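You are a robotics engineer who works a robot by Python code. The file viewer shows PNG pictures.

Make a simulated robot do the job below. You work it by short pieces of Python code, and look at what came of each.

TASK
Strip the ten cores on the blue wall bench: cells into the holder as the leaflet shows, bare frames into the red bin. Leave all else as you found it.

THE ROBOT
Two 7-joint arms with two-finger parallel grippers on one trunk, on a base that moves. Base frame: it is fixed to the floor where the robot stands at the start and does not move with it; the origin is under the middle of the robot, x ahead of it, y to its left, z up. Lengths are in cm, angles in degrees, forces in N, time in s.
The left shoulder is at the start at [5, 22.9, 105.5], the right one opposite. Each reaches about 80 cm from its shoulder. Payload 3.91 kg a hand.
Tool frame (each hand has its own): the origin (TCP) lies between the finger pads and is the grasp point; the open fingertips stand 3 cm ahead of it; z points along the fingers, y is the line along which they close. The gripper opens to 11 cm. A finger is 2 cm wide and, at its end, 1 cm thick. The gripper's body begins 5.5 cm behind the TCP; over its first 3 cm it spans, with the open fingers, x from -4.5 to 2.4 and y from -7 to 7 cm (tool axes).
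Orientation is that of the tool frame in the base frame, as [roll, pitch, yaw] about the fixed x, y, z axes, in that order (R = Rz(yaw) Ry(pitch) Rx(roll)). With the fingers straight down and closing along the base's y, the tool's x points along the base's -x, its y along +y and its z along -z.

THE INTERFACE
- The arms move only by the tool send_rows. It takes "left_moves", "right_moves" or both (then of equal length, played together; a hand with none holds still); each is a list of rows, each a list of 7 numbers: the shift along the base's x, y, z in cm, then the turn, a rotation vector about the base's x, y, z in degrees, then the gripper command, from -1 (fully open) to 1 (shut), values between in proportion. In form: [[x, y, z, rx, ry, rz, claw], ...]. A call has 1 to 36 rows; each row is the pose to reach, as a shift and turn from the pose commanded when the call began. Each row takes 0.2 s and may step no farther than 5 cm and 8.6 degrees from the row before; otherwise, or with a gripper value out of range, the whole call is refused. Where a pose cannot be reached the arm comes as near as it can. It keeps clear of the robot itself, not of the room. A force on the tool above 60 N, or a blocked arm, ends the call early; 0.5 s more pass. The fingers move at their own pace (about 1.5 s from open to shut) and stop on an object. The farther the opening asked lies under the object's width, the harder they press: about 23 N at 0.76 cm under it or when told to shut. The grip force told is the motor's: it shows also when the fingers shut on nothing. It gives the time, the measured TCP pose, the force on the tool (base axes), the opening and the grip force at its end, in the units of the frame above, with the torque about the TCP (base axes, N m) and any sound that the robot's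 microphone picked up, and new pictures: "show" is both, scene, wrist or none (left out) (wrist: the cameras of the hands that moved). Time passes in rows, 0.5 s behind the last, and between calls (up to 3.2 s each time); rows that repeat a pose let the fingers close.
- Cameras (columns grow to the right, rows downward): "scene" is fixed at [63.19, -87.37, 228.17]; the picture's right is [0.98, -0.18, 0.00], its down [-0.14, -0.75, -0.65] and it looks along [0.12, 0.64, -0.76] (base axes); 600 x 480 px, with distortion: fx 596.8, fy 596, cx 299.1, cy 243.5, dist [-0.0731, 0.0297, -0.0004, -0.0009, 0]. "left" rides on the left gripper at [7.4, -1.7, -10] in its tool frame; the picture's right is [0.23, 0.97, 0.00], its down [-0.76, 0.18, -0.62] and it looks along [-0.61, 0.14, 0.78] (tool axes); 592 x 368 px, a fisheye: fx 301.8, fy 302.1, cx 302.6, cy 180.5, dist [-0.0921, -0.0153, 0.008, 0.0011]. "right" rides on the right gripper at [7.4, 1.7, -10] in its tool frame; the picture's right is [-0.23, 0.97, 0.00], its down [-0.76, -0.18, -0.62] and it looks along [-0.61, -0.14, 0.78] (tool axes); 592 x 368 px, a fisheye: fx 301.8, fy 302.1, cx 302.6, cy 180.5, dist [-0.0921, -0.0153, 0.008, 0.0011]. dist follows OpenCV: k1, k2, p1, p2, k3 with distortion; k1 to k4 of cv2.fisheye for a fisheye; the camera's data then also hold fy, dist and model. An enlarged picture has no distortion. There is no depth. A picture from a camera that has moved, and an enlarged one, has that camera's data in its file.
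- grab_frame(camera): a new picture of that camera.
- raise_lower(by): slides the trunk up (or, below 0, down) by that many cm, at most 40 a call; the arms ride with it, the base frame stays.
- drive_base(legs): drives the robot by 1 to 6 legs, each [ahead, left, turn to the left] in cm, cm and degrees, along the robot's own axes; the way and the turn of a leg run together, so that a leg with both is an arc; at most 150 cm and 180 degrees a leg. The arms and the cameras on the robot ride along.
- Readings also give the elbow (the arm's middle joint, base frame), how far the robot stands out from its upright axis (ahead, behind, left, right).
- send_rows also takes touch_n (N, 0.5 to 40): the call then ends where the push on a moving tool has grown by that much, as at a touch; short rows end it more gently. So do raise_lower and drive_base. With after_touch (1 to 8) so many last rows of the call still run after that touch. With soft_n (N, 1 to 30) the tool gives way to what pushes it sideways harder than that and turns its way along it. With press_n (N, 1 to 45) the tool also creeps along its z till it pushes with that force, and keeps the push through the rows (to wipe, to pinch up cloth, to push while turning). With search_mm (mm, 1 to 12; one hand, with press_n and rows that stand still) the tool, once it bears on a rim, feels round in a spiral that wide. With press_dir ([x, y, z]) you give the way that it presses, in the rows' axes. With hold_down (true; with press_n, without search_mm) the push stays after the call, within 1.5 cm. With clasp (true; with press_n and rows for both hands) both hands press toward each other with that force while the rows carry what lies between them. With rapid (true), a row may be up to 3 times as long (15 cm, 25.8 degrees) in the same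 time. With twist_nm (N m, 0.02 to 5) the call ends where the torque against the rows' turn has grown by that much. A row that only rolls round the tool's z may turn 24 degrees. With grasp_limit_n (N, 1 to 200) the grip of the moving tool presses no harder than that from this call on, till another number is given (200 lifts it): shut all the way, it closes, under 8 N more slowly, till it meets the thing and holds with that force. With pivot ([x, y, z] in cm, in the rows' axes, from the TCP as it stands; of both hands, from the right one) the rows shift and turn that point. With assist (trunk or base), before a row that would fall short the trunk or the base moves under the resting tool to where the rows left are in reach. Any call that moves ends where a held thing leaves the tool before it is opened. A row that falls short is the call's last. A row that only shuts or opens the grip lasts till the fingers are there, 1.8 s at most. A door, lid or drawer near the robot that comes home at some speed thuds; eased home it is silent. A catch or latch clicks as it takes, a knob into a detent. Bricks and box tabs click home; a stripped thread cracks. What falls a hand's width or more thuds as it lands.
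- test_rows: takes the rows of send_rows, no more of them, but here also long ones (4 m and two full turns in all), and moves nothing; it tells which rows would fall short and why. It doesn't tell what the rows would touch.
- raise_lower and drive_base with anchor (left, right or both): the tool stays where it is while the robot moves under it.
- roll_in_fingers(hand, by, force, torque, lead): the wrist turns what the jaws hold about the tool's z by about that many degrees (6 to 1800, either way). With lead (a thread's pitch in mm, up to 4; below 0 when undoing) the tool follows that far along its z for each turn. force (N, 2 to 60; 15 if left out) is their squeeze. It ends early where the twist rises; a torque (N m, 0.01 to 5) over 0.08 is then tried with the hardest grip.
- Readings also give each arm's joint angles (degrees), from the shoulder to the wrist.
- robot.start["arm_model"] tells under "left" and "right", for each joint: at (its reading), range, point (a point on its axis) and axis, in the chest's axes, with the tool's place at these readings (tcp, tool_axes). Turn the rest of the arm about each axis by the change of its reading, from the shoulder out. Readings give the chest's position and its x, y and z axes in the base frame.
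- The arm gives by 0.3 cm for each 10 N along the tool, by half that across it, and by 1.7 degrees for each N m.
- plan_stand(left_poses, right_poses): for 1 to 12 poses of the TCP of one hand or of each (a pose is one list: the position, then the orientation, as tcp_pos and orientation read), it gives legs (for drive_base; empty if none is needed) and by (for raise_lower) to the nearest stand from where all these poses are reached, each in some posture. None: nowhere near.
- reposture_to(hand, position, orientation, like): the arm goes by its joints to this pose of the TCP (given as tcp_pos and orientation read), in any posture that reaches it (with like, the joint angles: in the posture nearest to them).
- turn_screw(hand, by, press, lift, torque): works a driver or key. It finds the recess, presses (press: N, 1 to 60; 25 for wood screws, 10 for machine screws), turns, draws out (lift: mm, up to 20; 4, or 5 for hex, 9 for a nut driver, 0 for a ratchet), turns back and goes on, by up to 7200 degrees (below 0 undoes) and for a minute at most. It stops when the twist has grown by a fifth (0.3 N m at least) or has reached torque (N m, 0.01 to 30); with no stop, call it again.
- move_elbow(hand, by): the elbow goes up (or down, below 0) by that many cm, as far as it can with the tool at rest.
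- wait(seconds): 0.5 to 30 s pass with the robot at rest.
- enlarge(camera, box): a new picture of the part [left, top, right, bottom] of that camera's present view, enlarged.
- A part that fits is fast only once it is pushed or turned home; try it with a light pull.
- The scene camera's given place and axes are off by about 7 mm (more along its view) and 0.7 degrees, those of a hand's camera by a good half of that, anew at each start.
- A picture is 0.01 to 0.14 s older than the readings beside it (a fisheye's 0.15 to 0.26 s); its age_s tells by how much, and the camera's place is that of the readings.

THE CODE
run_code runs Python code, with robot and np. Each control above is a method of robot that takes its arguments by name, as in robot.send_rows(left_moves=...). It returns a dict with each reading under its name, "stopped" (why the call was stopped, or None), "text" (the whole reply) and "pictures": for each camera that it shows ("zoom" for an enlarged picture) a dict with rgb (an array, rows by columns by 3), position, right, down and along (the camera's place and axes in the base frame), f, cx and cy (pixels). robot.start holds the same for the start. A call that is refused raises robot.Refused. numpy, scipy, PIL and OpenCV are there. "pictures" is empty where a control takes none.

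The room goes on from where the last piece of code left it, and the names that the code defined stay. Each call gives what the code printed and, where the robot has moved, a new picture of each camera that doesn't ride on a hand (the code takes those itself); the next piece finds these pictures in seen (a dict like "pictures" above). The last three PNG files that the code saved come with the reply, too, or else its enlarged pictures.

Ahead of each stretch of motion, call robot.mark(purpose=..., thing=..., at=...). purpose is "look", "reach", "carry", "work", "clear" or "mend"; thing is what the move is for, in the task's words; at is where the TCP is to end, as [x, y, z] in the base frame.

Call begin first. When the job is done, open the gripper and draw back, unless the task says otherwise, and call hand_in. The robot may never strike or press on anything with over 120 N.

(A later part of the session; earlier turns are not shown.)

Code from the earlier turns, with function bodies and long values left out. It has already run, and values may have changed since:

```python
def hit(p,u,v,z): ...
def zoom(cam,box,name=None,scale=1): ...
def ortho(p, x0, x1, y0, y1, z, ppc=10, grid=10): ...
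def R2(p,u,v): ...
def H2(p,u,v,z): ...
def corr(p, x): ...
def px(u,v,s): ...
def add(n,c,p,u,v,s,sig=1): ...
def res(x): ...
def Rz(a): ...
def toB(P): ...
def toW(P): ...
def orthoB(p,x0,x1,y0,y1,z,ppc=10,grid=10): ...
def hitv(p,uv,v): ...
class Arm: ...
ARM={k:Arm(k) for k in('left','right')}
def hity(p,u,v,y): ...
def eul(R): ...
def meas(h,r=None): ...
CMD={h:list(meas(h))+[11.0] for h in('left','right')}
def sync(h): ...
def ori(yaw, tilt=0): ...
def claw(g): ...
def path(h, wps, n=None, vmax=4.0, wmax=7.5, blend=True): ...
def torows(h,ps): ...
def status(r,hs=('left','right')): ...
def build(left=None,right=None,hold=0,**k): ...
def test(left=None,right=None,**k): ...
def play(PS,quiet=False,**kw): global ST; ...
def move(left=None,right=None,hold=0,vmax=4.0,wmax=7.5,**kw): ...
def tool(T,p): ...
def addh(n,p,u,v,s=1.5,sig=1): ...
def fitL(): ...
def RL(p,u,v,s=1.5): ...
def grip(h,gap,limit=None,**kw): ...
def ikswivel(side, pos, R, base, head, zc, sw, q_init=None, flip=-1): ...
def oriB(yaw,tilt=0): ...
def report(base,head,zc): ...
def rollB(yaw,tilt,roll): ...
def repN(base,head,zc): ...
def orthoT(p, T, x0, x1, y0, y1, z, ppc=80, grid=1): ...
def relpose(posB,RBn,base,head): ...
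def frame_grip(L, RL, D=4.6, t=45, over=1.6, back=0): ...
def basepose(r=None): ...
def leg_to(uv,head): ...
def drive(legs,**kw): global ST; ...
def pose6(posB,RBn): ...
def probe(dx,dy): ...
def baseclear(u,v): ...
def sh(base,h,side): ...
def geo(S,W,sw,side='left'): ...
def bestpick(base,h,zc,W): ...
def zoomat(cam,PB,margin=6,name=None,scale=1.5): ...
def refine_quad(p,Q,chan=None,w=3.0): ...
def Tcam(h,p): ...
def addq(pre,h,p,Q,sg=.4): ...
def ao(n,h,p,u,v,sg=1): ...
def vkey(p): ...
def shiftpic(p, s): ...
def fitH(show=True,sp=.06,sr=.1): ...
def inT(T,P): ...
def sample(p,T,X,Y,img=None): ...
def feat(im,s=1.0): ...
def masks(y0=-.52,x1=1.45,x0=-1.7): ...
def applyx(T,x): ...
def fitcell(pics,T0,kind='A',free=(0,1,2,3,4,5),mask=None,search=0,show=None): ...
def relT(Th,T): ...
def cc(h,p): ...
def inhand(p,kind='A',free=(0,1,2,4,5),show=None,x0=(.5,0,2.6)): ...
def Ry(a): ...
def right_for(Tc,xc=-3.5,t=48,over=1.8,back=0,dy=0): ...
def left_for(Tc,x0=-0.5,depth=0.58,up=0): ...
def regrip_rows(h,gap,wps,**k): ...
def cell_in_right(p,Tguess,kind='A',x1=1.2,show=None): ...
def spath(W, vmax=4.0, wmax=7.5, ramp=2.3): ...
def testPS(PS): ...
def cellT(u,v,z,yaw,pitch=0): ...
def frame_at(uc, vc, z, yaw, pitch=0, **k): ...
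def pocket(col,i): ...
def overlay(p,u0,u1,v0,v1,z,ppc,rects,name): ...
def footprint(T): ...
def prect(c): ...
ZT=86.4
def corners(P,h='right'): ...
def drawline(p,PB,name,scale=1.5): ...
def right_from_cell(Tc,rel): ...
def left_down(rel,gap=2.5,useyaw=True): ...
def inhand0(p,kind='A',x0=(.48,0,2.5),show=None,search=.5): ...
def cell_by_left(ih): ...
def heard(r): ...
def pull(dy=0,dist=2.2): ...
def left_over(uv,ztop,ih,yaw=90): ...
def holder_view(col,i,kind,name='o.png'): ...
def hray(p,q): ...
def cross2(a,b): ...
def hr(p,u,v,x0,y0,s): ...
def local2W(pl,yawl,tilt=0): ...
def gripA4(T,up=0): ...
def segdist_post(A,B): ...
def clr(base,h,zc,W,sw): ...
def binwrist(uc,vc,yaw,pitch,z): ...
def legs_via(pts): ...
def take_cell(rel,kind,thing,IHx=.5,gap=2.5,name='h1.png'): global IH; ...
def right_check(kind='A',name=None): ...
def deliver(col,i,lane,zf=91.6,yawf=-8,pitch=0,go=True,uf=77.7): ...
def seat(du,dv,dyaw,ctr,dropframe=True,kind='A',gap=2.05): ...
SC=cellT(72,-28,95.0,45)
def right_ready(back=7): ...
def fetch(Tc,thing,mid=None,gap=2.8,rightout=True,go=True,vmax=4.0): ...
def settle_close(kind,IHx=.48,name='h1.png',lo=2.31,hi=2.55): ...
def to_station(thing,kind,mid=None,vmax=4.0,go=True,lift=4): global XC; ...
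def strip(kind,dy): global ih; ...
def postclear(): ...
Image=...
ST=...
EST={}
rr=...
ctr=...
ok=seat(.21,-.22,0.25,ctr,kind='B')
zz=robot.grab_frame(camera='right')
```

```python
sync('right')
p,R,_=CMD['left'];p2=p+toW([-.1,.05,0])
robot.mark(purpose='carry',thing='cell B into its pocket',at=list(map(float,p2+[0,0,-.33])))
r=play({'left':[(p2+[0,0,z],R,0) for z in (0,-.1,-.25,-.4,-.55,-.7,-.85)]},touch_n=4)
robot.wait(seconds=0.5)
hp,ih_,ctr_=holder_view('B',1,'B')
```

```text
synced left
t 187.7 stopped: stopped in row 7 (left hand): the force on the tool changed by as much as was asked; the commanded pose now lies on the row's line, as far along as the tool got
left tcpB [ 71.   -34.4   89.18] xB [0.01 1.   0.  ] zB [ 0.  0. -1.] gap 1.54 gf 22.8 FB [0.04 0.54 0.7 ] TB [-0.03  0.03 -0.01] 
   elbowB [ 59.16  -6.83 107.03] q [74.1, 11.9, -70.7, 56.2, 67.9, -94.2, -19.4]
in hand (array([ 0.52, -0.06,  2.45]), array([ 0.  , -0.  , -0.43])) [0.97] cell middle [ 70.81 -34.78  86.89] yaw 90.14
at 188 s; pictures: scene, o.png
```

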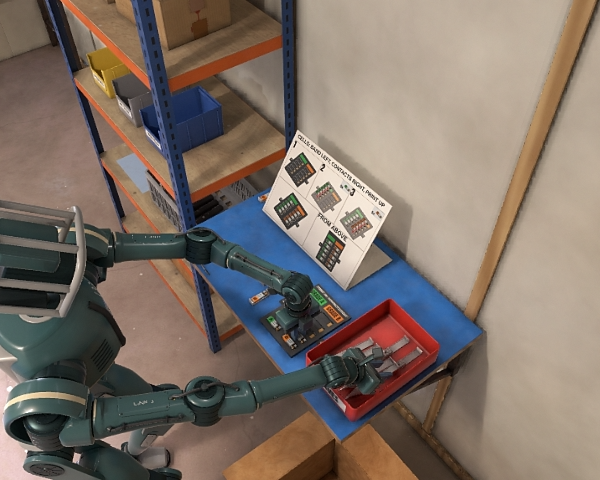

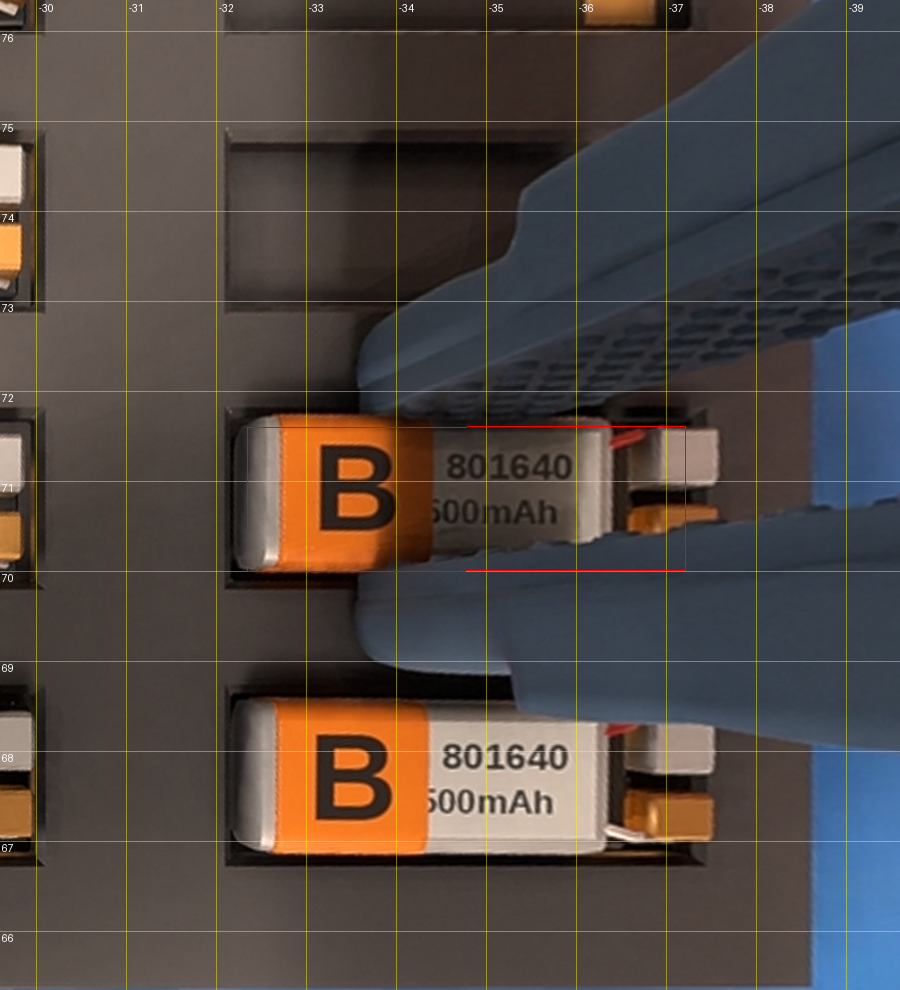

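```python
robot.mark(purpose='clear',thing='cell B in its pocket',at=list(map(float,CMD['left'][0])))
r=grip('left',2.05,quiet=True);print('released',r['left_finger_gap'],r['left_wrist_force'],heard(r))
robot.wait(seconds=0.5)
hp,ih_,ctr_=holder_view('B',1,'B')
print(ARM['left'].rng)
mids=[(toW([72,-22,93.2]),ori(170),2.6)]
fetch(EST['B2'],'third B core',mid=mids,gap=3.0,go=False)
```

```text
released 2.05 [0.6, 0.0, -0.4] []
in hand (array([ 0.54, -0.06,  2.45]), array([ 0.  , -0.  , -0.55])) [0.98] cell middle [ 70.81 -34.76  86.89] yaw 90.26
[[ -66.  170.]
 [ -23.  147.]
 [-147.  147.]
 [   2.  144.]
 [-164.  164.]
 [-115.  115.]
 [-172.  172.]]
30 rows: left hand would fall short: row 28, 29, 30 (row 28: joint 7 at its end (1 is at the shoulder); short by 0.1 cm and 30.0 degrees; another posture of the arm reaches the last pose; with assist the robot looks for a place from which the rows are in reach)
at 189 s; pictures: scene, o.png
```

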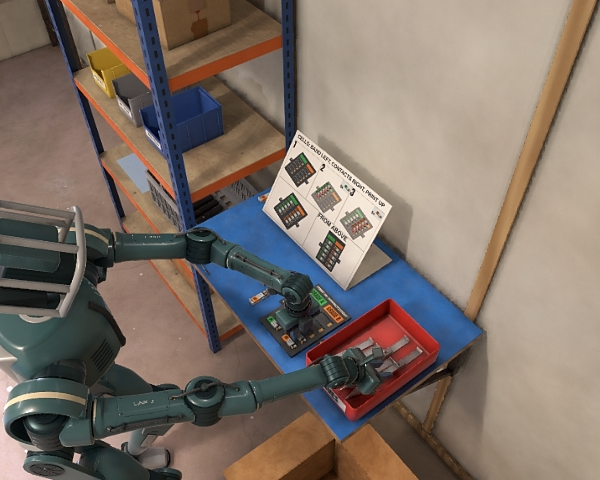

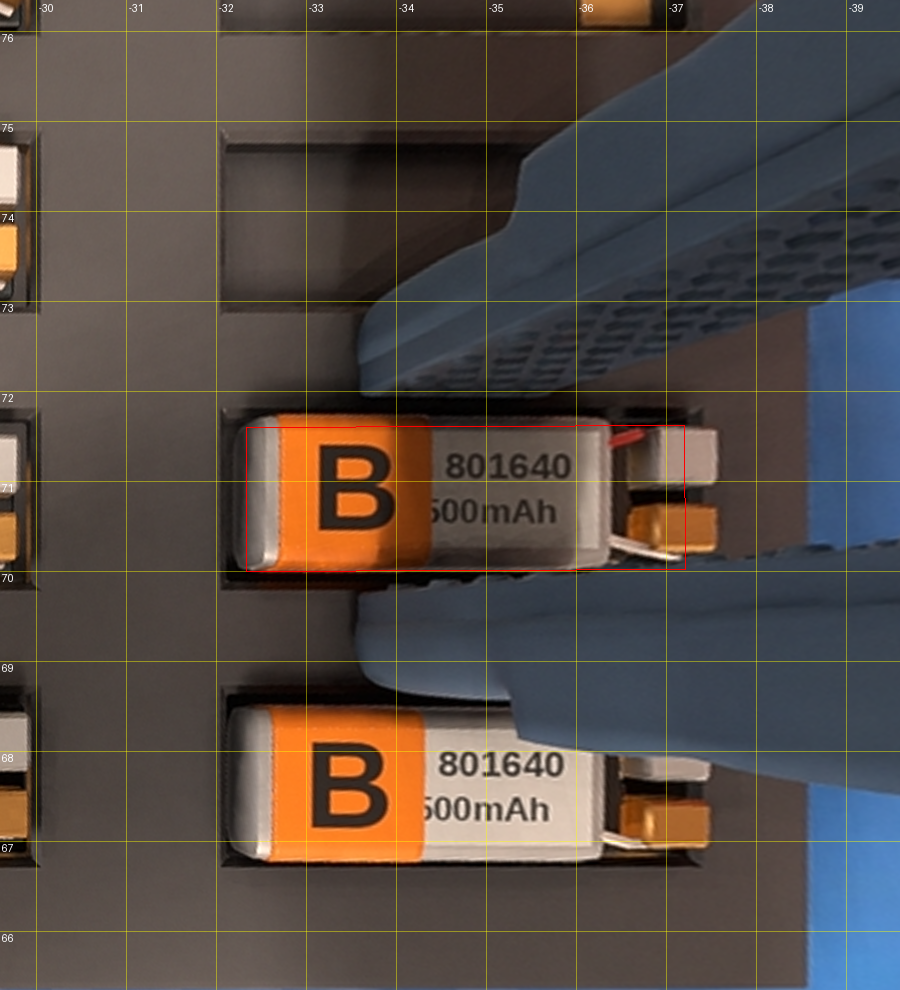

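```python
_torows0=torows
def torows(h,ps):
    rows=[list(r) for r in _torows0(h,ps)];prev=np.zeros(3)
    for r in rows:
        w=np.array(r[3:6]);a=np.linalg.norm(w)
        if a>90:
            w2=w*(1-360/a)
            if np.linalg.norm(w2-prev)<np.linalg.norm(w-prev): w=w2
        r[3:6]=map(float,w);prev=w
    return rows
fetch(EST['B2'],'third B core',mid=mids,gap=3.0,go=False)
```

```text
30 rows: every row is in reach
at 189 s; pictures: scene
```

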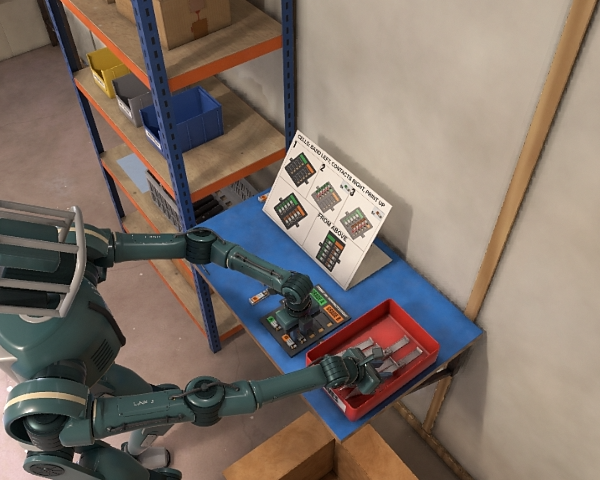

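```python
ok=fetch(EST['B2'],'third B core',mid=mids,gap=3.0)
if ok and not ST['stopped']:
    robot.wait(seconds=0.5)
    ih,z=settle_close('B');print(ST['left_finger_gap'],ST['left_wrist_force'])
```

```text
30 rows: every row is in reach
t 195.6 stopped: None
left tcpB [ 74.42 -11.27  88.94] xB [ 0.04 -1.    0.  ] zB [ 0. -0. -1.] gap 2.94 gf 0.1 FB [-1.38 -0.54 -0.3 ] TB [ 0.    0.   -0.02] 
   elbowB [ 58.24  13.74 103.32] q [55.5, 47.9, -51.1, 89.0, 66.9, -100.3, 153.4]
right tcpB [ 65.21 -34.95  99.43] xB [0.47 0.46 0.75] zB [ 0.54  0.53 -0.66] gap 3.56 gf 0.1 FB [-0.04 -0.09  0.1 ] TB [ 0.   -0.02  0.01] 
   elbowB [ 28.51 -58.95 114.85] q [91.0, 22.8, -96.4, 84.9, -72.7, 36.9, -21.4]
 before shutting (array([0.6 , 0.14, 2.65]), array([ 0.  , -0.  ,  0.05])) [0.99]
 before shutting (array([ 0.41, -0.15,  2.46]), array([ 0.  ,  0.  , -0.21])) [0.99]
t 197.6 stopped: None
left tcpB [ 74.13 -11.7   88.9 ] xB [ 0.03 -1.    0.  ] zB [ 0.01 -0.   -1.  ] gap 1.55 gf 22.5 FB [-0.01  1.12 -0.3 ] TB [-0.02 -0.    0.  ] 
   elbowB [ 58.38  13.83 103.55] q [55.2, 47.8, -51.2, 89.6, 66.8, -100.1, 153.4]
in hand (array([ 0.44, -0.05,  2.44]), array([-0.  ,  0.  , -0.02])) [0.99]
1.55 [-0.5, 1.0, -0.3]
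at 198 s; pictures: scene, h1.png
```

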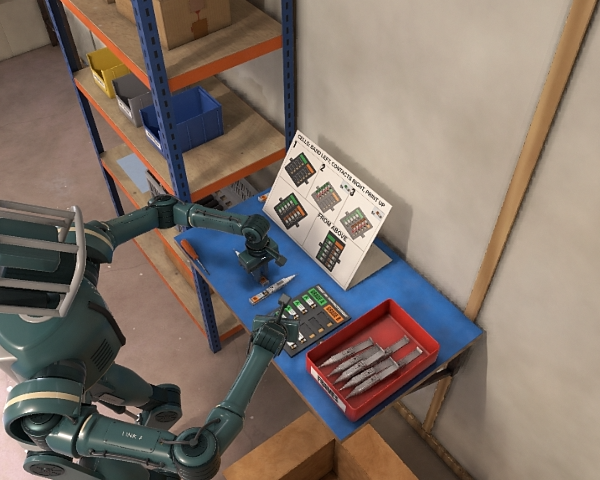

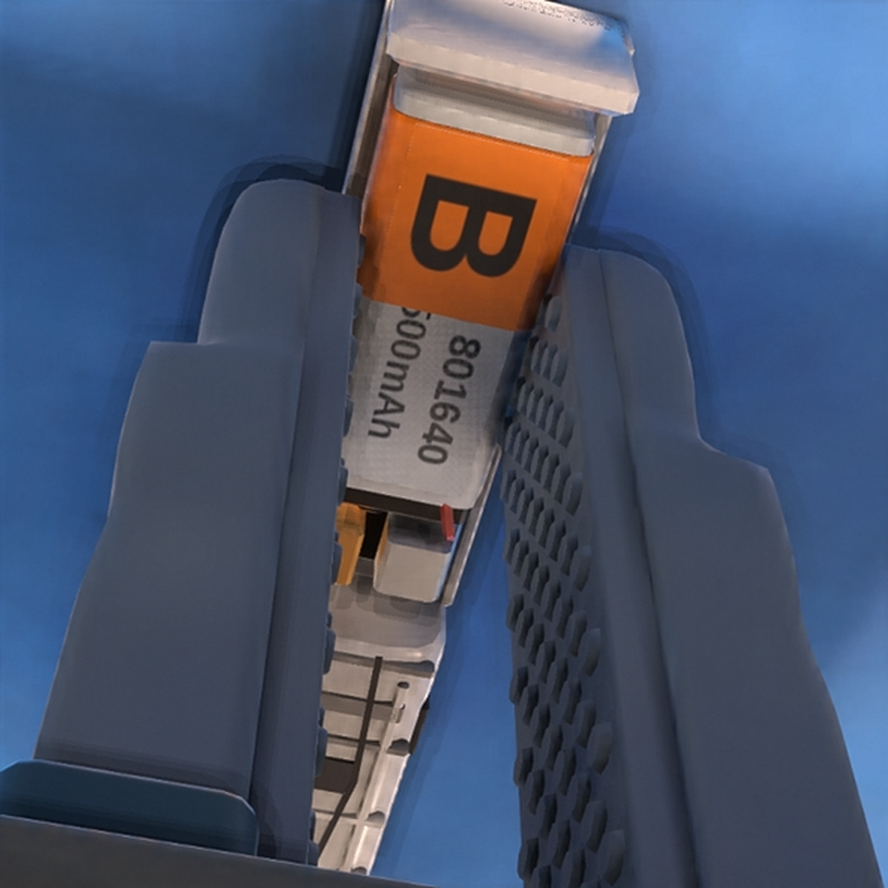

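```python
spath.__defaults__=(4.0,8.3,2.3)
ok=to_station('third B core','B',mid=[(toW([73.8,-15,94.3]),ori(185),None),(toW([73,-19,95.3]),ori(100),None)],lift=3)
spath.__defaults__=(4.0,7.5,2.3)
if ok:
    robot.wait(seconds=0.5)
    rr,n=right_check('B',name='h1.png')
```

```text
33 rows: every row is in reach
t 204.6 stopped: None
left tcpB [ 71.61 -28.23  97.44] xB [0.7  0.71 0.  ] zB [-0.  0. -1.] gap 1.55 gf 23.6 FB [ 0.49 -0.13 -0.3 ] TB [ 0.   -0.04 -0.01] 
   elbowB [ 61.87  -0.66 110.85] q [80.9, 24.5, -70.7, 71.2, 76.9, -102.0, -60.8]
right tcpB [ 69.1  -31.23  95.2 ] xB [0.47 0.46 0.75] zB [ 0.53  0.53 -0.66] gap 3.16 gf 0.2 FB [ 0.05 -0.8   0.1 ] TB [-0.02  0.02  0.02] 
   elbowB [ 32.26 -54.51 112.16] q [85.9, 12.4, -97.0, 73.0, -73.1, 34.6, -24.6]
cell in right (array([ 2.59, -0.28,  3.48]), array([  0.29, -48.95,  -0.24])) [0.84]
at 205 s; pictures: scene, h1.png
```

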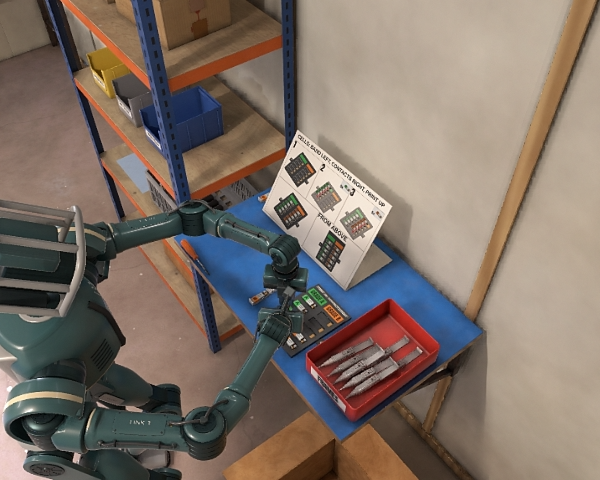

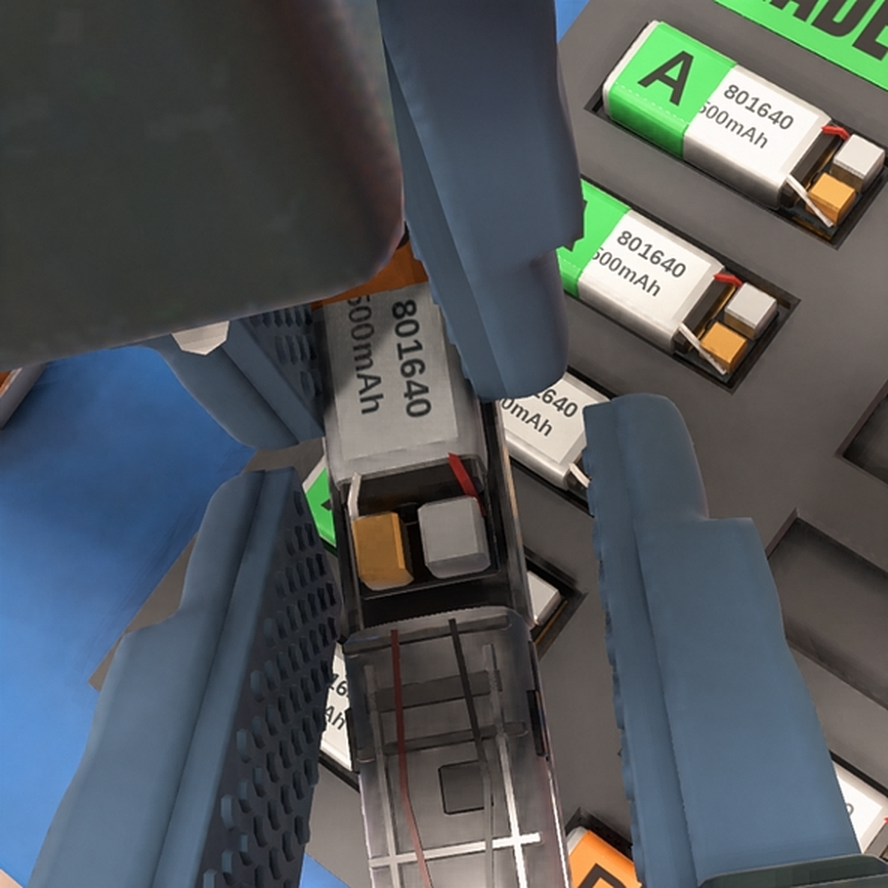

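```python
print(toB(CMD['right'][0]),toB(meas('right')[0]),toB(CMD['left'][0]),toB(meas('left')[0]))
```

```text
[ 68.93 -31.07  95.19] [ 69.1  -31.23  95.2 ] [ 71.69 -28.31  97.47] [ 71.61 -28.23  97.44]
at 205 s; pictures: none, as the robot has not moved
```

```python
BACK=0
def pull(dy=0,dist=2.2):
    p,R,g=CMD['right'];p2=p+dy*R[:,1]-BACK*SC[1][:,0]
    robot.mark(purpose='reach',thing='cradle of the core',at=list(map(float,p2)))
    r=play({'right':([(p2,R,g)] if abs(dy)>.02 or BACK else [])+[(p2,R,0)]},quiet=True,grasp_limit_n=200)
    print('right gap',r['right_finger_gap'],'F',r['right_wrist_force'])
    assert 1.8<r['right_finger_gap']<2.1
    p,R,_=CMD['left'];nrm=-R[:,2]
    robot.mark(purpose='work',thing='pull the cell out of its frame',at=list(map(float,p+nrm*dist)))
    r=play({'left':[(p+nrm*z*dist,R,0) for z in (.12,.32,.52,.72,.9,1)]},touch_n=24)
    return r
BACK=.2
ok=strip('B',rr[0][1]);print(ok);BACK=0
if ok:
    if deliver('B',2,-54.3,zf=92.2,yawf=-6,uf=77.7):
        robot.wait(seconds=0.5)
        hp,ih,ctr=holder_view('B',2,'B')
        zz=robot.grab_frame(camera='right');Image.fromarray(zz['pictures']['right']['rgb']).save('h2.png')
```

```text
right gap 1.97 F [1.5, 1.2, -0.3]
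t 207.5 stopped: None
left tcpB [ 71.66 -28.34  99.65] xB [0.7  0.71 0.  ] zB [-0.  0. -1.] gap 1.55 gf 23.6 FB [-0.36  0.18 -0.7 ] TB [0.02 0.01 0.02] 
   elbowB [ 61.56  -1.01 112.05] q [83.0, 23.8, -69.7, 70.2, 77.7, -104.3, -61.0]
  >> heard: pop
after pull (array([ 0.4 , -0.04,  2.5 ]), array([ 0.  ,  0.  , -0.02])) [0.99] ['heard: pop']
True
lowest hand corner 94.3
11 rows: every row is in reach
t 210.1 stopped: None
left tcpB [ 74.01 -34.17  90.79] xB [ 0.01  1.   -0.  ] zB [-0. -0. -1.] gap 1.55 gf 22.8 FB [-0.05  0.58 -0.7 ] TB [0.04 0.   0.  ] 
   elbowB [ 59.18  -8.08 108.65] q [77.2, 9.8, -70.6, 46.5, 69.2, -93.2, -26.6]
right tcpB [ 79.89 -54.22  92.33] xB [ 0.65 -0.07  0.75] zB [ 0.75 -0.08 -0.66] gap 1.96 gf 23.0 FB [-0.63  0.31  0.  ] TB [ 0.   -0.02 -0.01] 
   elbowB [ 36.34 -47.8  110.57] q [82.9, -3.0, -104.8, 21.3, -79.5, 29.3, 0.6]
in hand (array([ 0.4 , -0.05,  2.5 ]), array([-0.  ,  0.  , -0.06])) [0.97] cell middle [ 73.94 -34.5   88.35] yaw 89.45
at 211 s; pictures: scene, h1.png, o.png, h2.png
```

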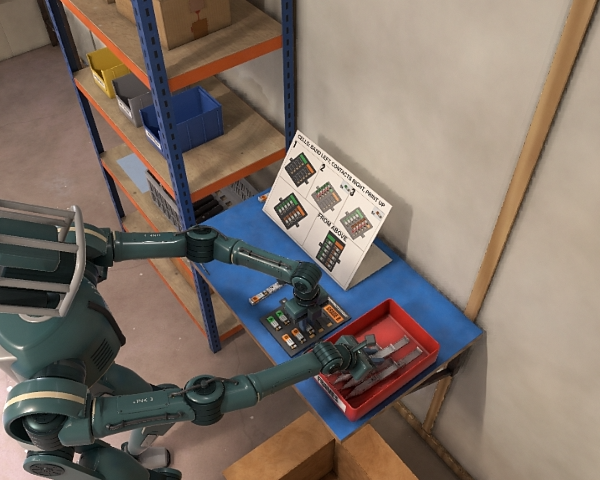

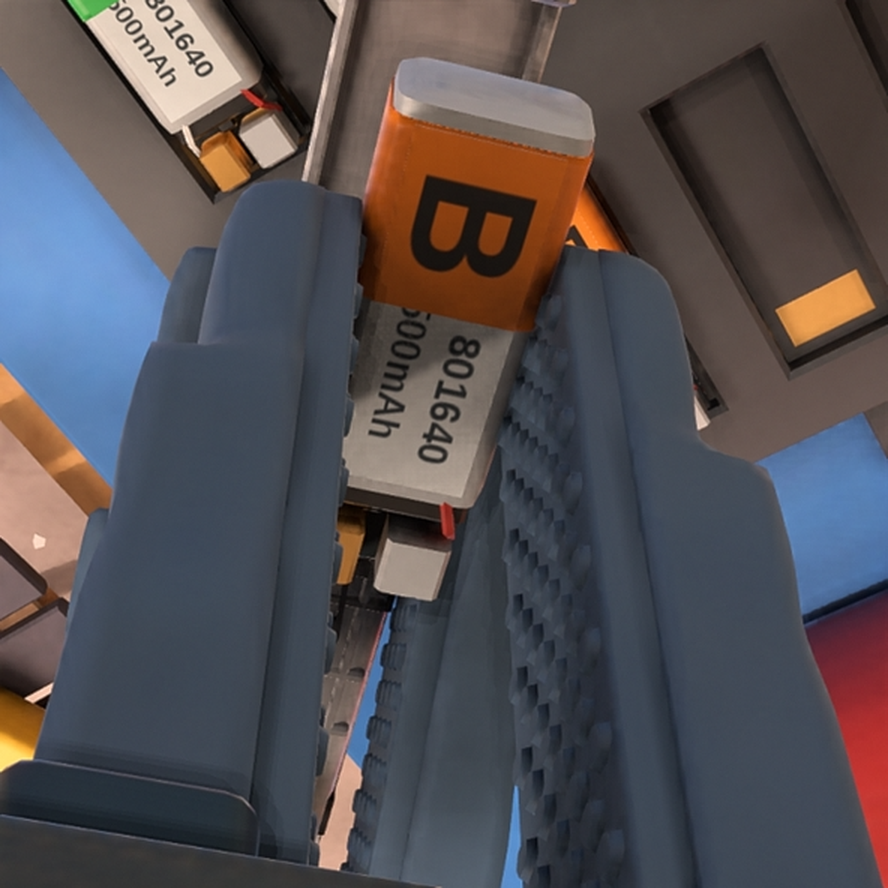

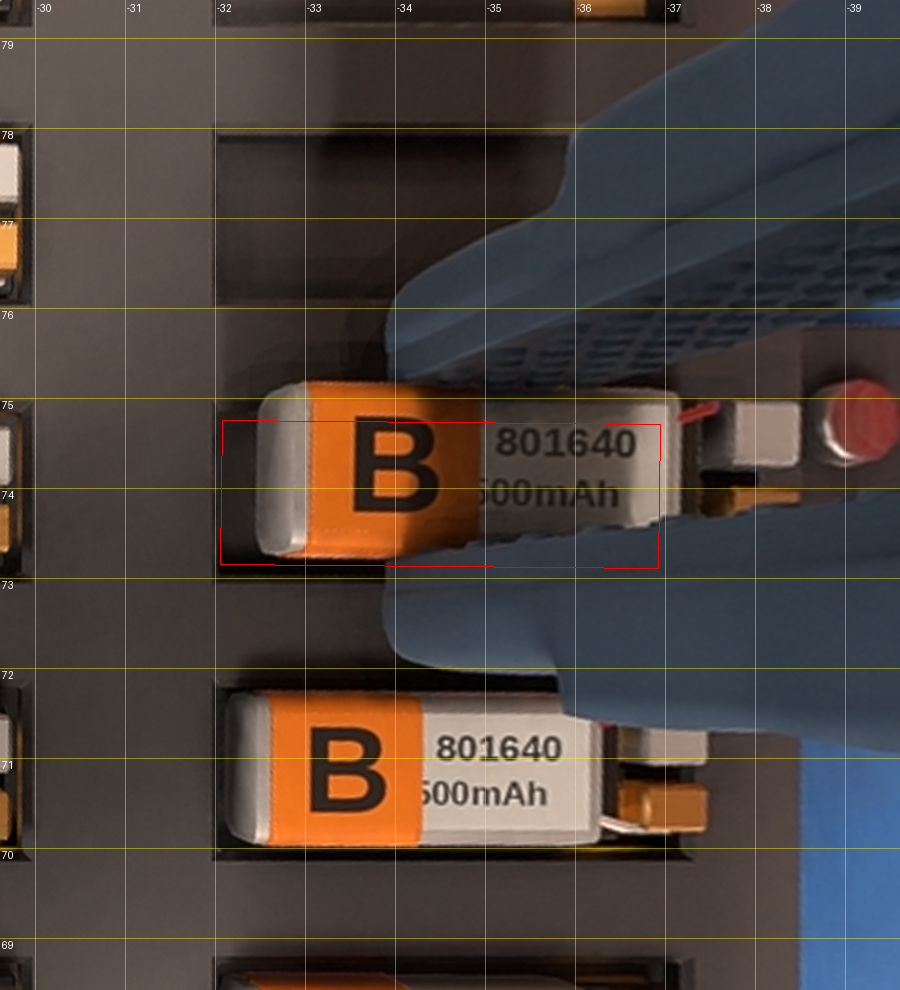

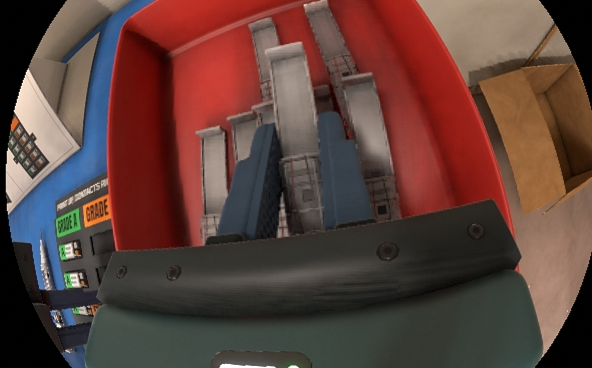

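```python
ok=seat(0.0,-.16,0.55,ctr,kind='B')
robot.wait(seconds=0.5)
hp,ih_,ctr_=holder_view('B',2,'B')
zz=robot.grab_frame(camera='right');Image.fromarray(zz['pictures']['right']['rgb']).save('h2.png')
z=zoomat('scene',[(65,-20,86),(85,-20,86),(65,-42,86),(85,-42,86)],name='h3.png')
sync('right')
```

```text
synced left
synced right
stopped True cell top 86.88 tcp z 89.28 (array([ 0.4 , -0.04,  2.49]), array([ 0.  ,  0.  , -0.11])) F [0.3, -0.8, 1.2] []
released 2.05 [-0.2, 0.0, 0.4] []
in hand (array([ 0.42, -0.06,  2.47]), array([-0.  , -0.  , -0.14])) [0.98] cell middle [ 73.87 -34.55  86.89] yaw 90.13
at 214 s; pictures: scene, o.png, h2.png, h3.png
```

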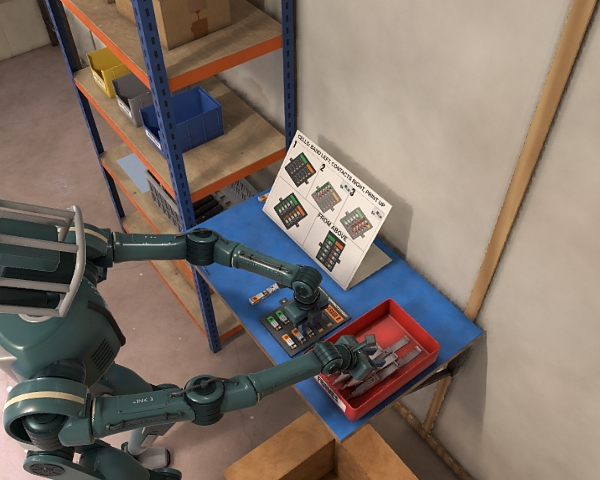

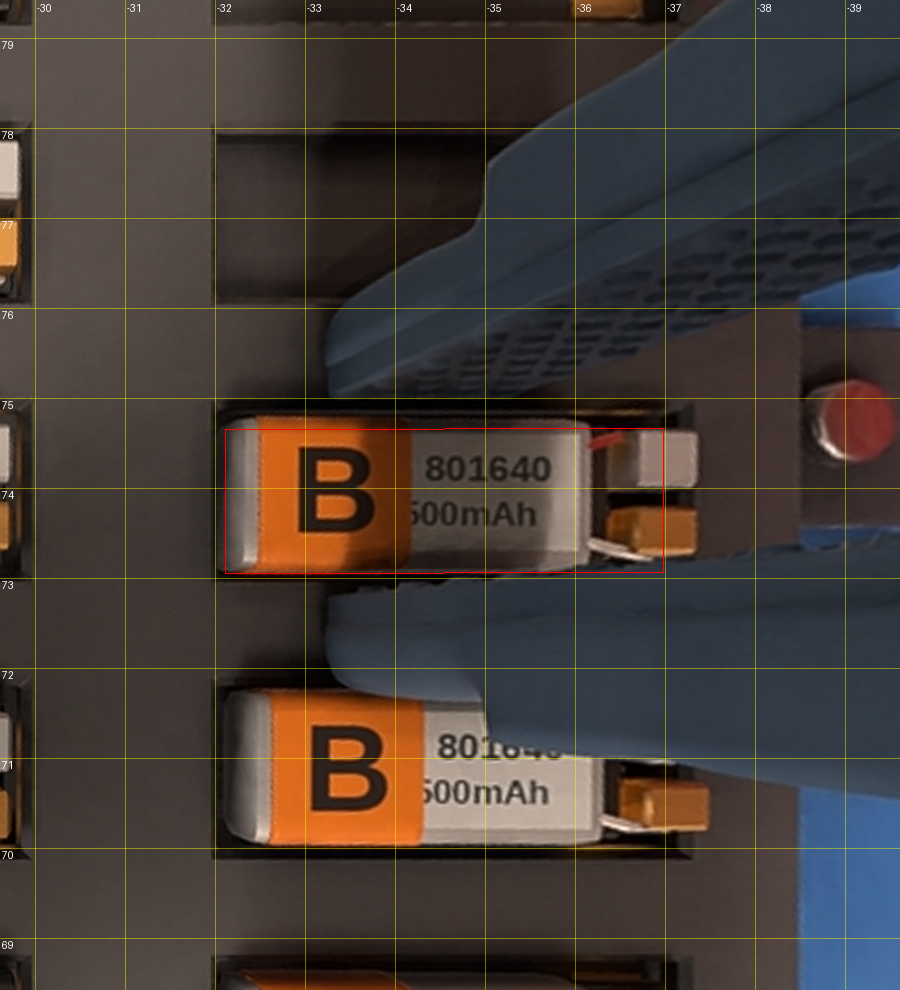

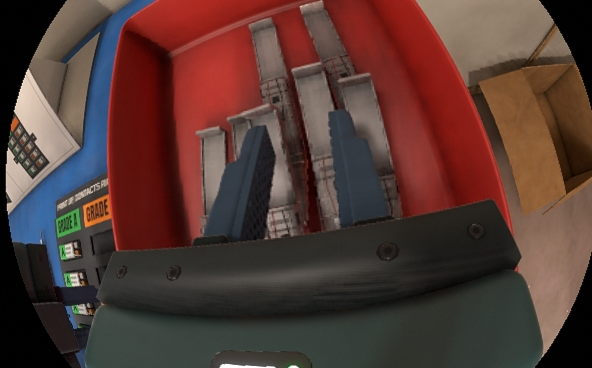

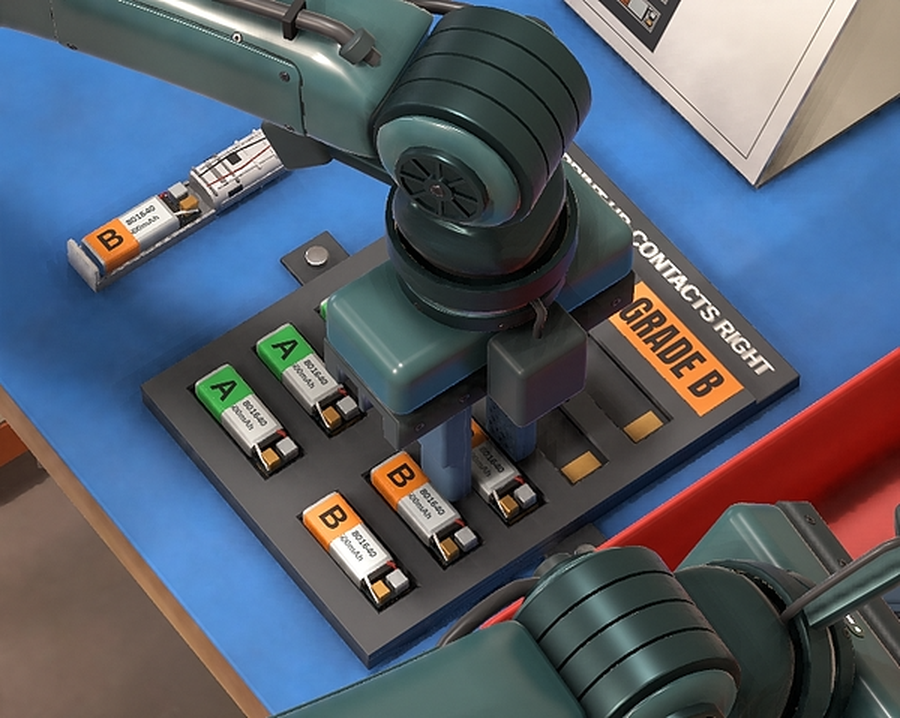

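```python
def lean_for(Tc,x0=-.2,depth=.33,t=17,back=0):
    R=Tc[1]@Ry(-t);return tool(Tc,[x0,0,depth])-R[:,2]*(3+back),R
T5=cellT(94.57,15.82,ZT,179.5)
g=lean_for(T5);print(toB(g[0]),toB(g[1][:,2]),toB(tool(g,[0,0,-19])))
p,R,_=CMD['left'];pr,Rr,_=CMD['right'];rd=right_ready()
H=(toW([87,10.5,96.5]),g[1])
Wl=[(p+[0,0,3.4],None,None),(toW([75,-15,94]),ori(125)@Ry(-5),2.4),(*H,2.7)]
Wr=[(pr+toW([-1.5,0,max(0,97.6-pr[2])]),None,3.0),(None,None,None),(*rd,3.6)]
PS=spath({'left':Wl,'right':Wr});testPS(PS)
PS2=spath({'left':Wl+[(*lean_for(T5,back=4),2.7),(*g,2.7)]});testPS(PS2)
for i in (3,4):
    pv,Rv=left_over(pocket('B',i),86.9,(np.array([.45,-.05,2.45]),np.zeros(3)),90)
    testPS(spath({'left':[(p+[0,0,2],None,None),(pv+[0,0,2],Rv,None),(pv,Rv,None)]}))
```

```text
[93.89 15.83 88.94] [ 0.29 -0.   -0.96] [ 88.34  15.87 107.11]
16 rows: every row is in reach
18 rows: every row is in reach
4 rows: every row is in reach
5 rows: left hand would fall short: row 4, 5 (row 4: joint 4 at its end (1 is at the shoulder); short by 1.7 cm and 0.0 degrees; no clear posture reaches the last pose from here; it does with the base 10.0 cm ahead and 0.0 to the left; it does with the tool turned by [13.0, -27.0, 0.0] degrees about the base axes; with assist the robot looks for a place from which the rows are in reach)
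at 214 s; pictures: scene
```

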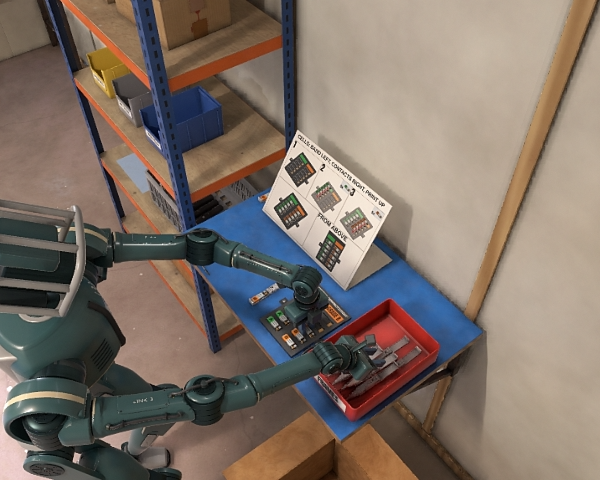

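```python
H=(toW([87,8,96.5]),g[1])
b,h=basepose();print([(sw,clr(b,h,114.5,toB(tool(H,[0,0,-19])),sw)) for sw in (30,60,85)])
Wl[-1]=(*H,2.7)
PS=spath({'left':Wl,'right':Wr})
if testPS(PS):
    robot.mark(purpose='reach',thing='B core beside the leaflet',at=list(map(float,g[0])))
    r=play(PS);postclear()
    robot.wait(seconds=0.5)
    zz=robot.grab_frame(camera='left');PH=zz['pictures']['left'];Image.fromarray(PH['rgb']).save('h2.png')
    z=zoomat('left',[(90,26,86),(90,8,86),(104,26,96),(104,8,100)],name='h1.png');PHz=z
```

```text
[(30, (np.float64(8.6), 120)), (60, (np.float64(4.9), 107)), (85, (np.float64(3.7), 93))]
16 rows: every row is in reach
t 217.7 stopped: None
left tcpB [86.8   8.02 96.57] xB [-0.96  0.01 -0.29] zB [ 0.29 -0.   -0.96] gap 2.62 gf 0.1 FB [ 0.22  0.45 -0.6 ] TB [-0.02 -0.    0.  ] 
   elbowB [ 55.33  22.48 109.96] q [61.4, 68.6, -50.2, 76.8, 68.1, -85.7, 32.6]
right tcpB [ 65.02 -34.89  99.79] xB [0.46 0.46 0.75] zB [ 0.53  0.53 -0.66] gap 3.64 gf 0.0 FB [-0.9   0.67  0.4 ] TB [ 0.05 -0.   -0.04] 
   elbowB [ 28.33 -59.1  115.14] q [90.7, 23.0, -96.0, 84.9, -72.4, 37.3, -22.0]
post clearance: forearm 4.1 upper arm 8.2
at 218 s; pictures: scene, h2.png, h1.png
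```

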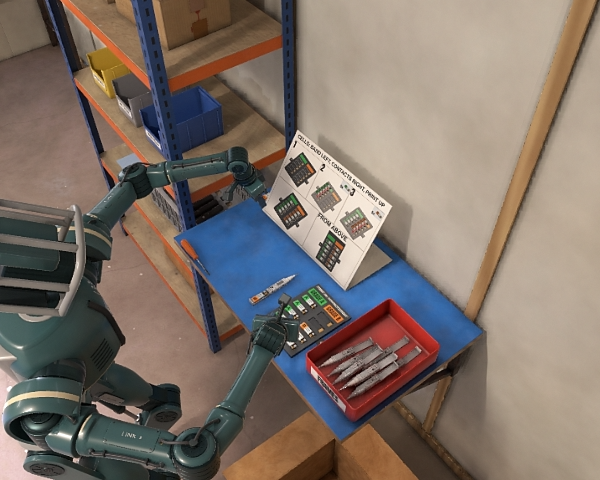

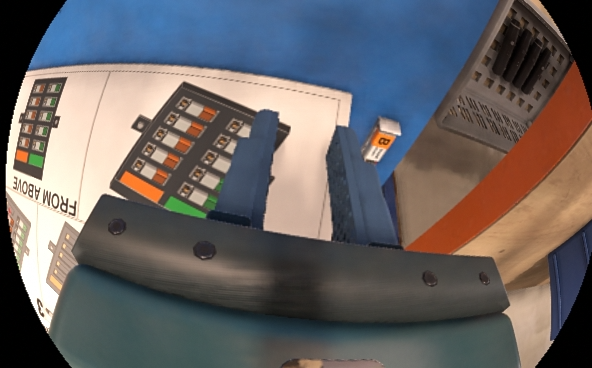

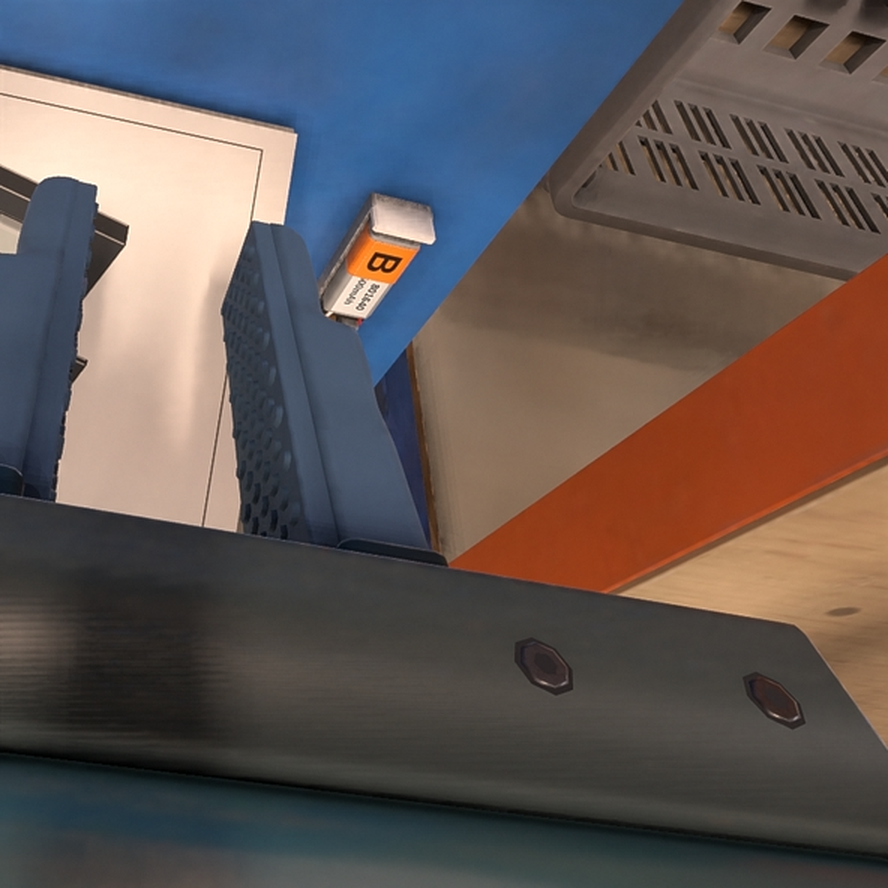

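```python
c=cc('left',PHz);print(PHz['rgb'].shape)
s=PHz['rgb'].shape[1]/888
for nm,q,zs in [('leaflet corner',(297,132),(85,85.3)),('beam top a',(606,593),(95,)),('beam top b',(886,456),(95,)),('beam bot a',(449,568),(91,)),('beam bot b',(886,254),(91,)),('bench edge',(374,385),(85,)),('bench edge2',(684,0),(85,))]:
    for z_ in zs: print(nm,z_,toB(hit(c,q[0]*s,q[1]*s,z_)))
z=zoomat('left',[(91,19,86),(91,12.5,86),(99,19,86),(99,12.5,86)],name='h1.png')
T,n=fitcell([cc('left',z)],T5,'B',free=(0,1,5));print(toB(T[0]),np.degrees(np.arctan2(*toB(T[1][:,0])[[1,0]])),n);T5n=T
# rail corners in the tool frame, taken at tool z=-5.5
Th=Tcam('left',PH);cF=cc('left',PH)
def rayof(c,x,y):
    a=hit(c,x,y,c['position'][2]-10) ;d=a-np.array(c['position']);return d/np.linalg.norm(d)
for q in [(102,195),(492,258)]:
    d=Th[1].T@rayof(cF,*q);o=Th[1].T@(np.array(cF['position'])-Th[0])
    if d[2]<0: d=-d
    print(q,o+d*(-5.5-o[2])/d[2])
z=zoomat('scene',[(85,30,95),(110,30,95),(85,0,85),(110,0,110)],name='h3.png');SZ=z
```

```text
(592, 592, 3)
leaflet corner 85 [90.95 12.   85.  ]
leaflet corner 85.3 [90.74 11.91 85.3 ]
beam top a 95 [96.51 23.11 95.  ]
beam top b 95 [88.02 23.11 95.  ]
beam bot a 91 [105.18  23.56  91.  ]
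beam bot b 91 [86.24 23.27 91.  ]
bench edge 85 [101.96  19.38  85.  ]
bench edge2 85 [84.95 19.42 85.  ]
[94.7  15.81 86.4 ] 179.42548237871105 [0.99]
(102, 195) [ 2.27 -5.53 -5.5 ]
(492, 258) [ 2.25  5.46 -5.5 ]
at 218 s; pictures: h1.png, h3.png
```

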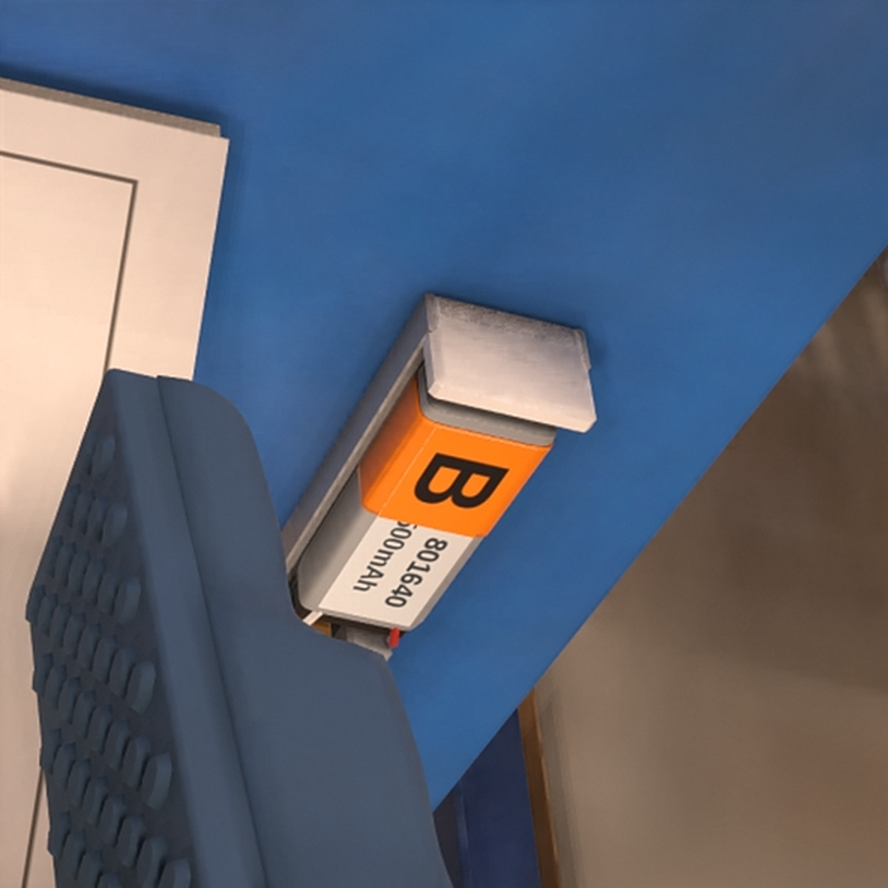

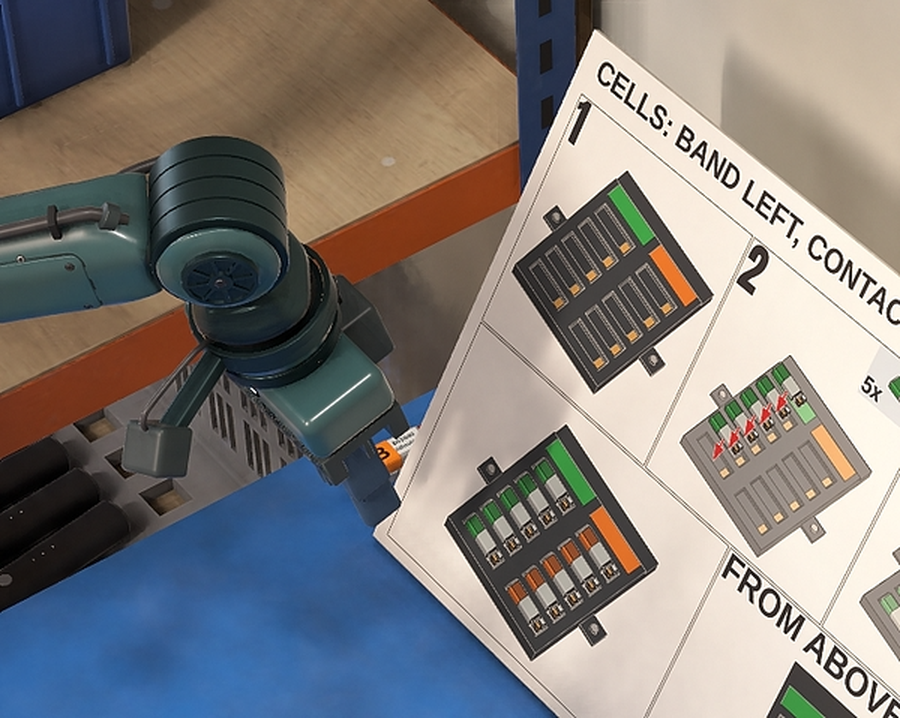

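```python
g=lean_for(T5n)
robot.mark(purpose='reach',thing='B core beside the leaflet',at=list(map(float,g[0])))
r=robot.move_elbow(hand='left',by=-11);ST=r;status(r,['left']);postclear();sync('left')
b,h=basepose()
V1=(toW([91.3,15.4,95.0]),g[1])
for nm,T in [('H',meas('left')),('V1',V1),('b3',lean_for(T5n,back=3)),('g',g)]:
    print(nm,toB(T[0]),[(sw,clr(b,h,114.5,toB(tool(T,[0,0,-19])),sw)) for sw in (30,45,60,85)])
```

```text
t 220.1 stopped: None
left tcpB [86.79  8.01 96.59] xB [-0.96  0.01 -0.29] zB [ 0.29 -0.   -0.96] gap 2.62 gf 0.0 FB [-0.4   0.31 -0.5 ] TB [-0.    0.02  0.  ] 
   elbowB [56.47 14.58 99.59] q [42.1, 43.8, 2.3, 76.8, 30.7, -107.1, 14.5]
post clearance: forearm 8.6 upper arm 10.2
H [86.79  8.01 96.59] [(30, (np.float64(8.5), 120)), (45, (np.float64(6.4), 114)), (60, (np.float64(4.9), 107)), (85, (np.float64(3.6), 93))]
V1 [91.3 15.4 95. ] [(30, (np.float64(4.8), 109)), (45, (np.float64(3.2), 105)), (60, (np.float64(2.1), 100)), (85, (np.float64(1.1), 91))]
b3 [93.14 15.83 91.81] [(30, (np.float64(5.2), 102)), (45, (np.float64(4.1), 99)), (60, (np.float64(3.1), 95)), (85, (np.float64(2.3), 87))]
g [94.02 15.82 88.94] [(30, (np.float64(5.8), 96)), (45, (np.float64(4.9), 93)), (60, (np.float64(4.2), 90)), (85, (np.float64(3.5), 84))]
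at 220 s; pictures: scene
```

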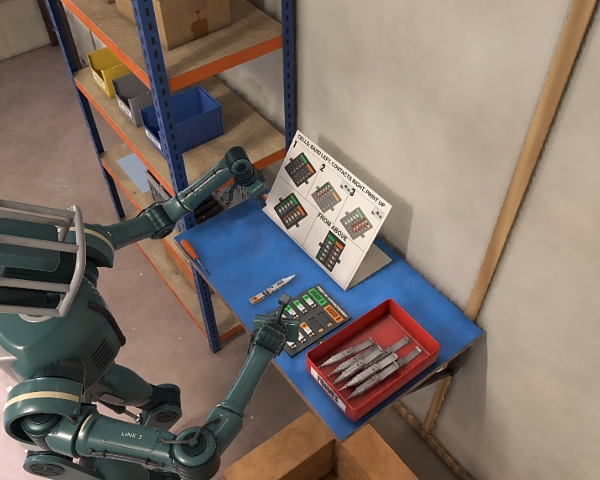

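```python
PS=spath({'left':[(*V1,2.7),(*lean_for(T5n,back=3),2.7)]},vmax=3.2)
if testPS(PS):
    r=play(PS);postclear()
    if not r['stopped']:
        z=zoom('left',[230,90,380,230]);
        r=play({'left':[(*lean_for(T5n,back=k),2.7) for k in (2.3,1.6,1.0,.5,.15,0)]},touch_n=6);postclear()
        robot.wait(seconds=0.5)
        z=zoom('left',[230,90,380,230],'h1.png',1.5)
        Th=Tcam('left',z)
        T,n=fitcell([cc('left',z)],T5n,'B',(0,1,2,5),masks(-.35),search=.6)
        print(toB(T[0]),n,'tip in cell frame',relT(T,(tool(Th,[0,0,3]),Th[1])))
        zs=zoomat('scene',[(85,24,95),(104,24,95),(85,6,85),(104,6,100)],name='h3.png')
```

```text
6 rows: every row is in reach
t 221.7 stopped: None
left tcpB [93.25 15.84 91.75] xB [-0.96  0.01 -0.3 ] zB [ 0.3   0.   -0.96] gap 2.62 gf 0.0 FB [ 0.32 -0.71 -0.2 ] TB [0.02 0.01 0.02] 
   elbowB [ 58.28  14.15 103.56] q [53.3, 46.3, -1.6, 45.0, 28.4, -88.5, -1.6]
post clearance: forearm 5.5 upper arm 9.1
t 223.6 stopped: None
left tcpB [94.14 15.82 88.9 ] xB [-0.96  0.01 -0.3 ] zB [ 0.3   0.   -0.96] gap 2.62 gf 0.1 FB [-0.18 -0.81 -0.3 ] TB [-0.01 -0.02  0.02] 
   elbowB [ 58.9   13.17 103.75] q [55.1, 44.6, -2.7, 37.5, 27.2, -82.4, -3.5]
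post clearance: forearm 6.1 upper arm 9.4
[94.65 15.77 86.5 ] [1.] tip in cell frame (array([-0.44, -0.03,  0.44]), array([ -0.14, -17.21,   0.07]))
at 224 s; pictures: scene, h1.png, h3.png
```

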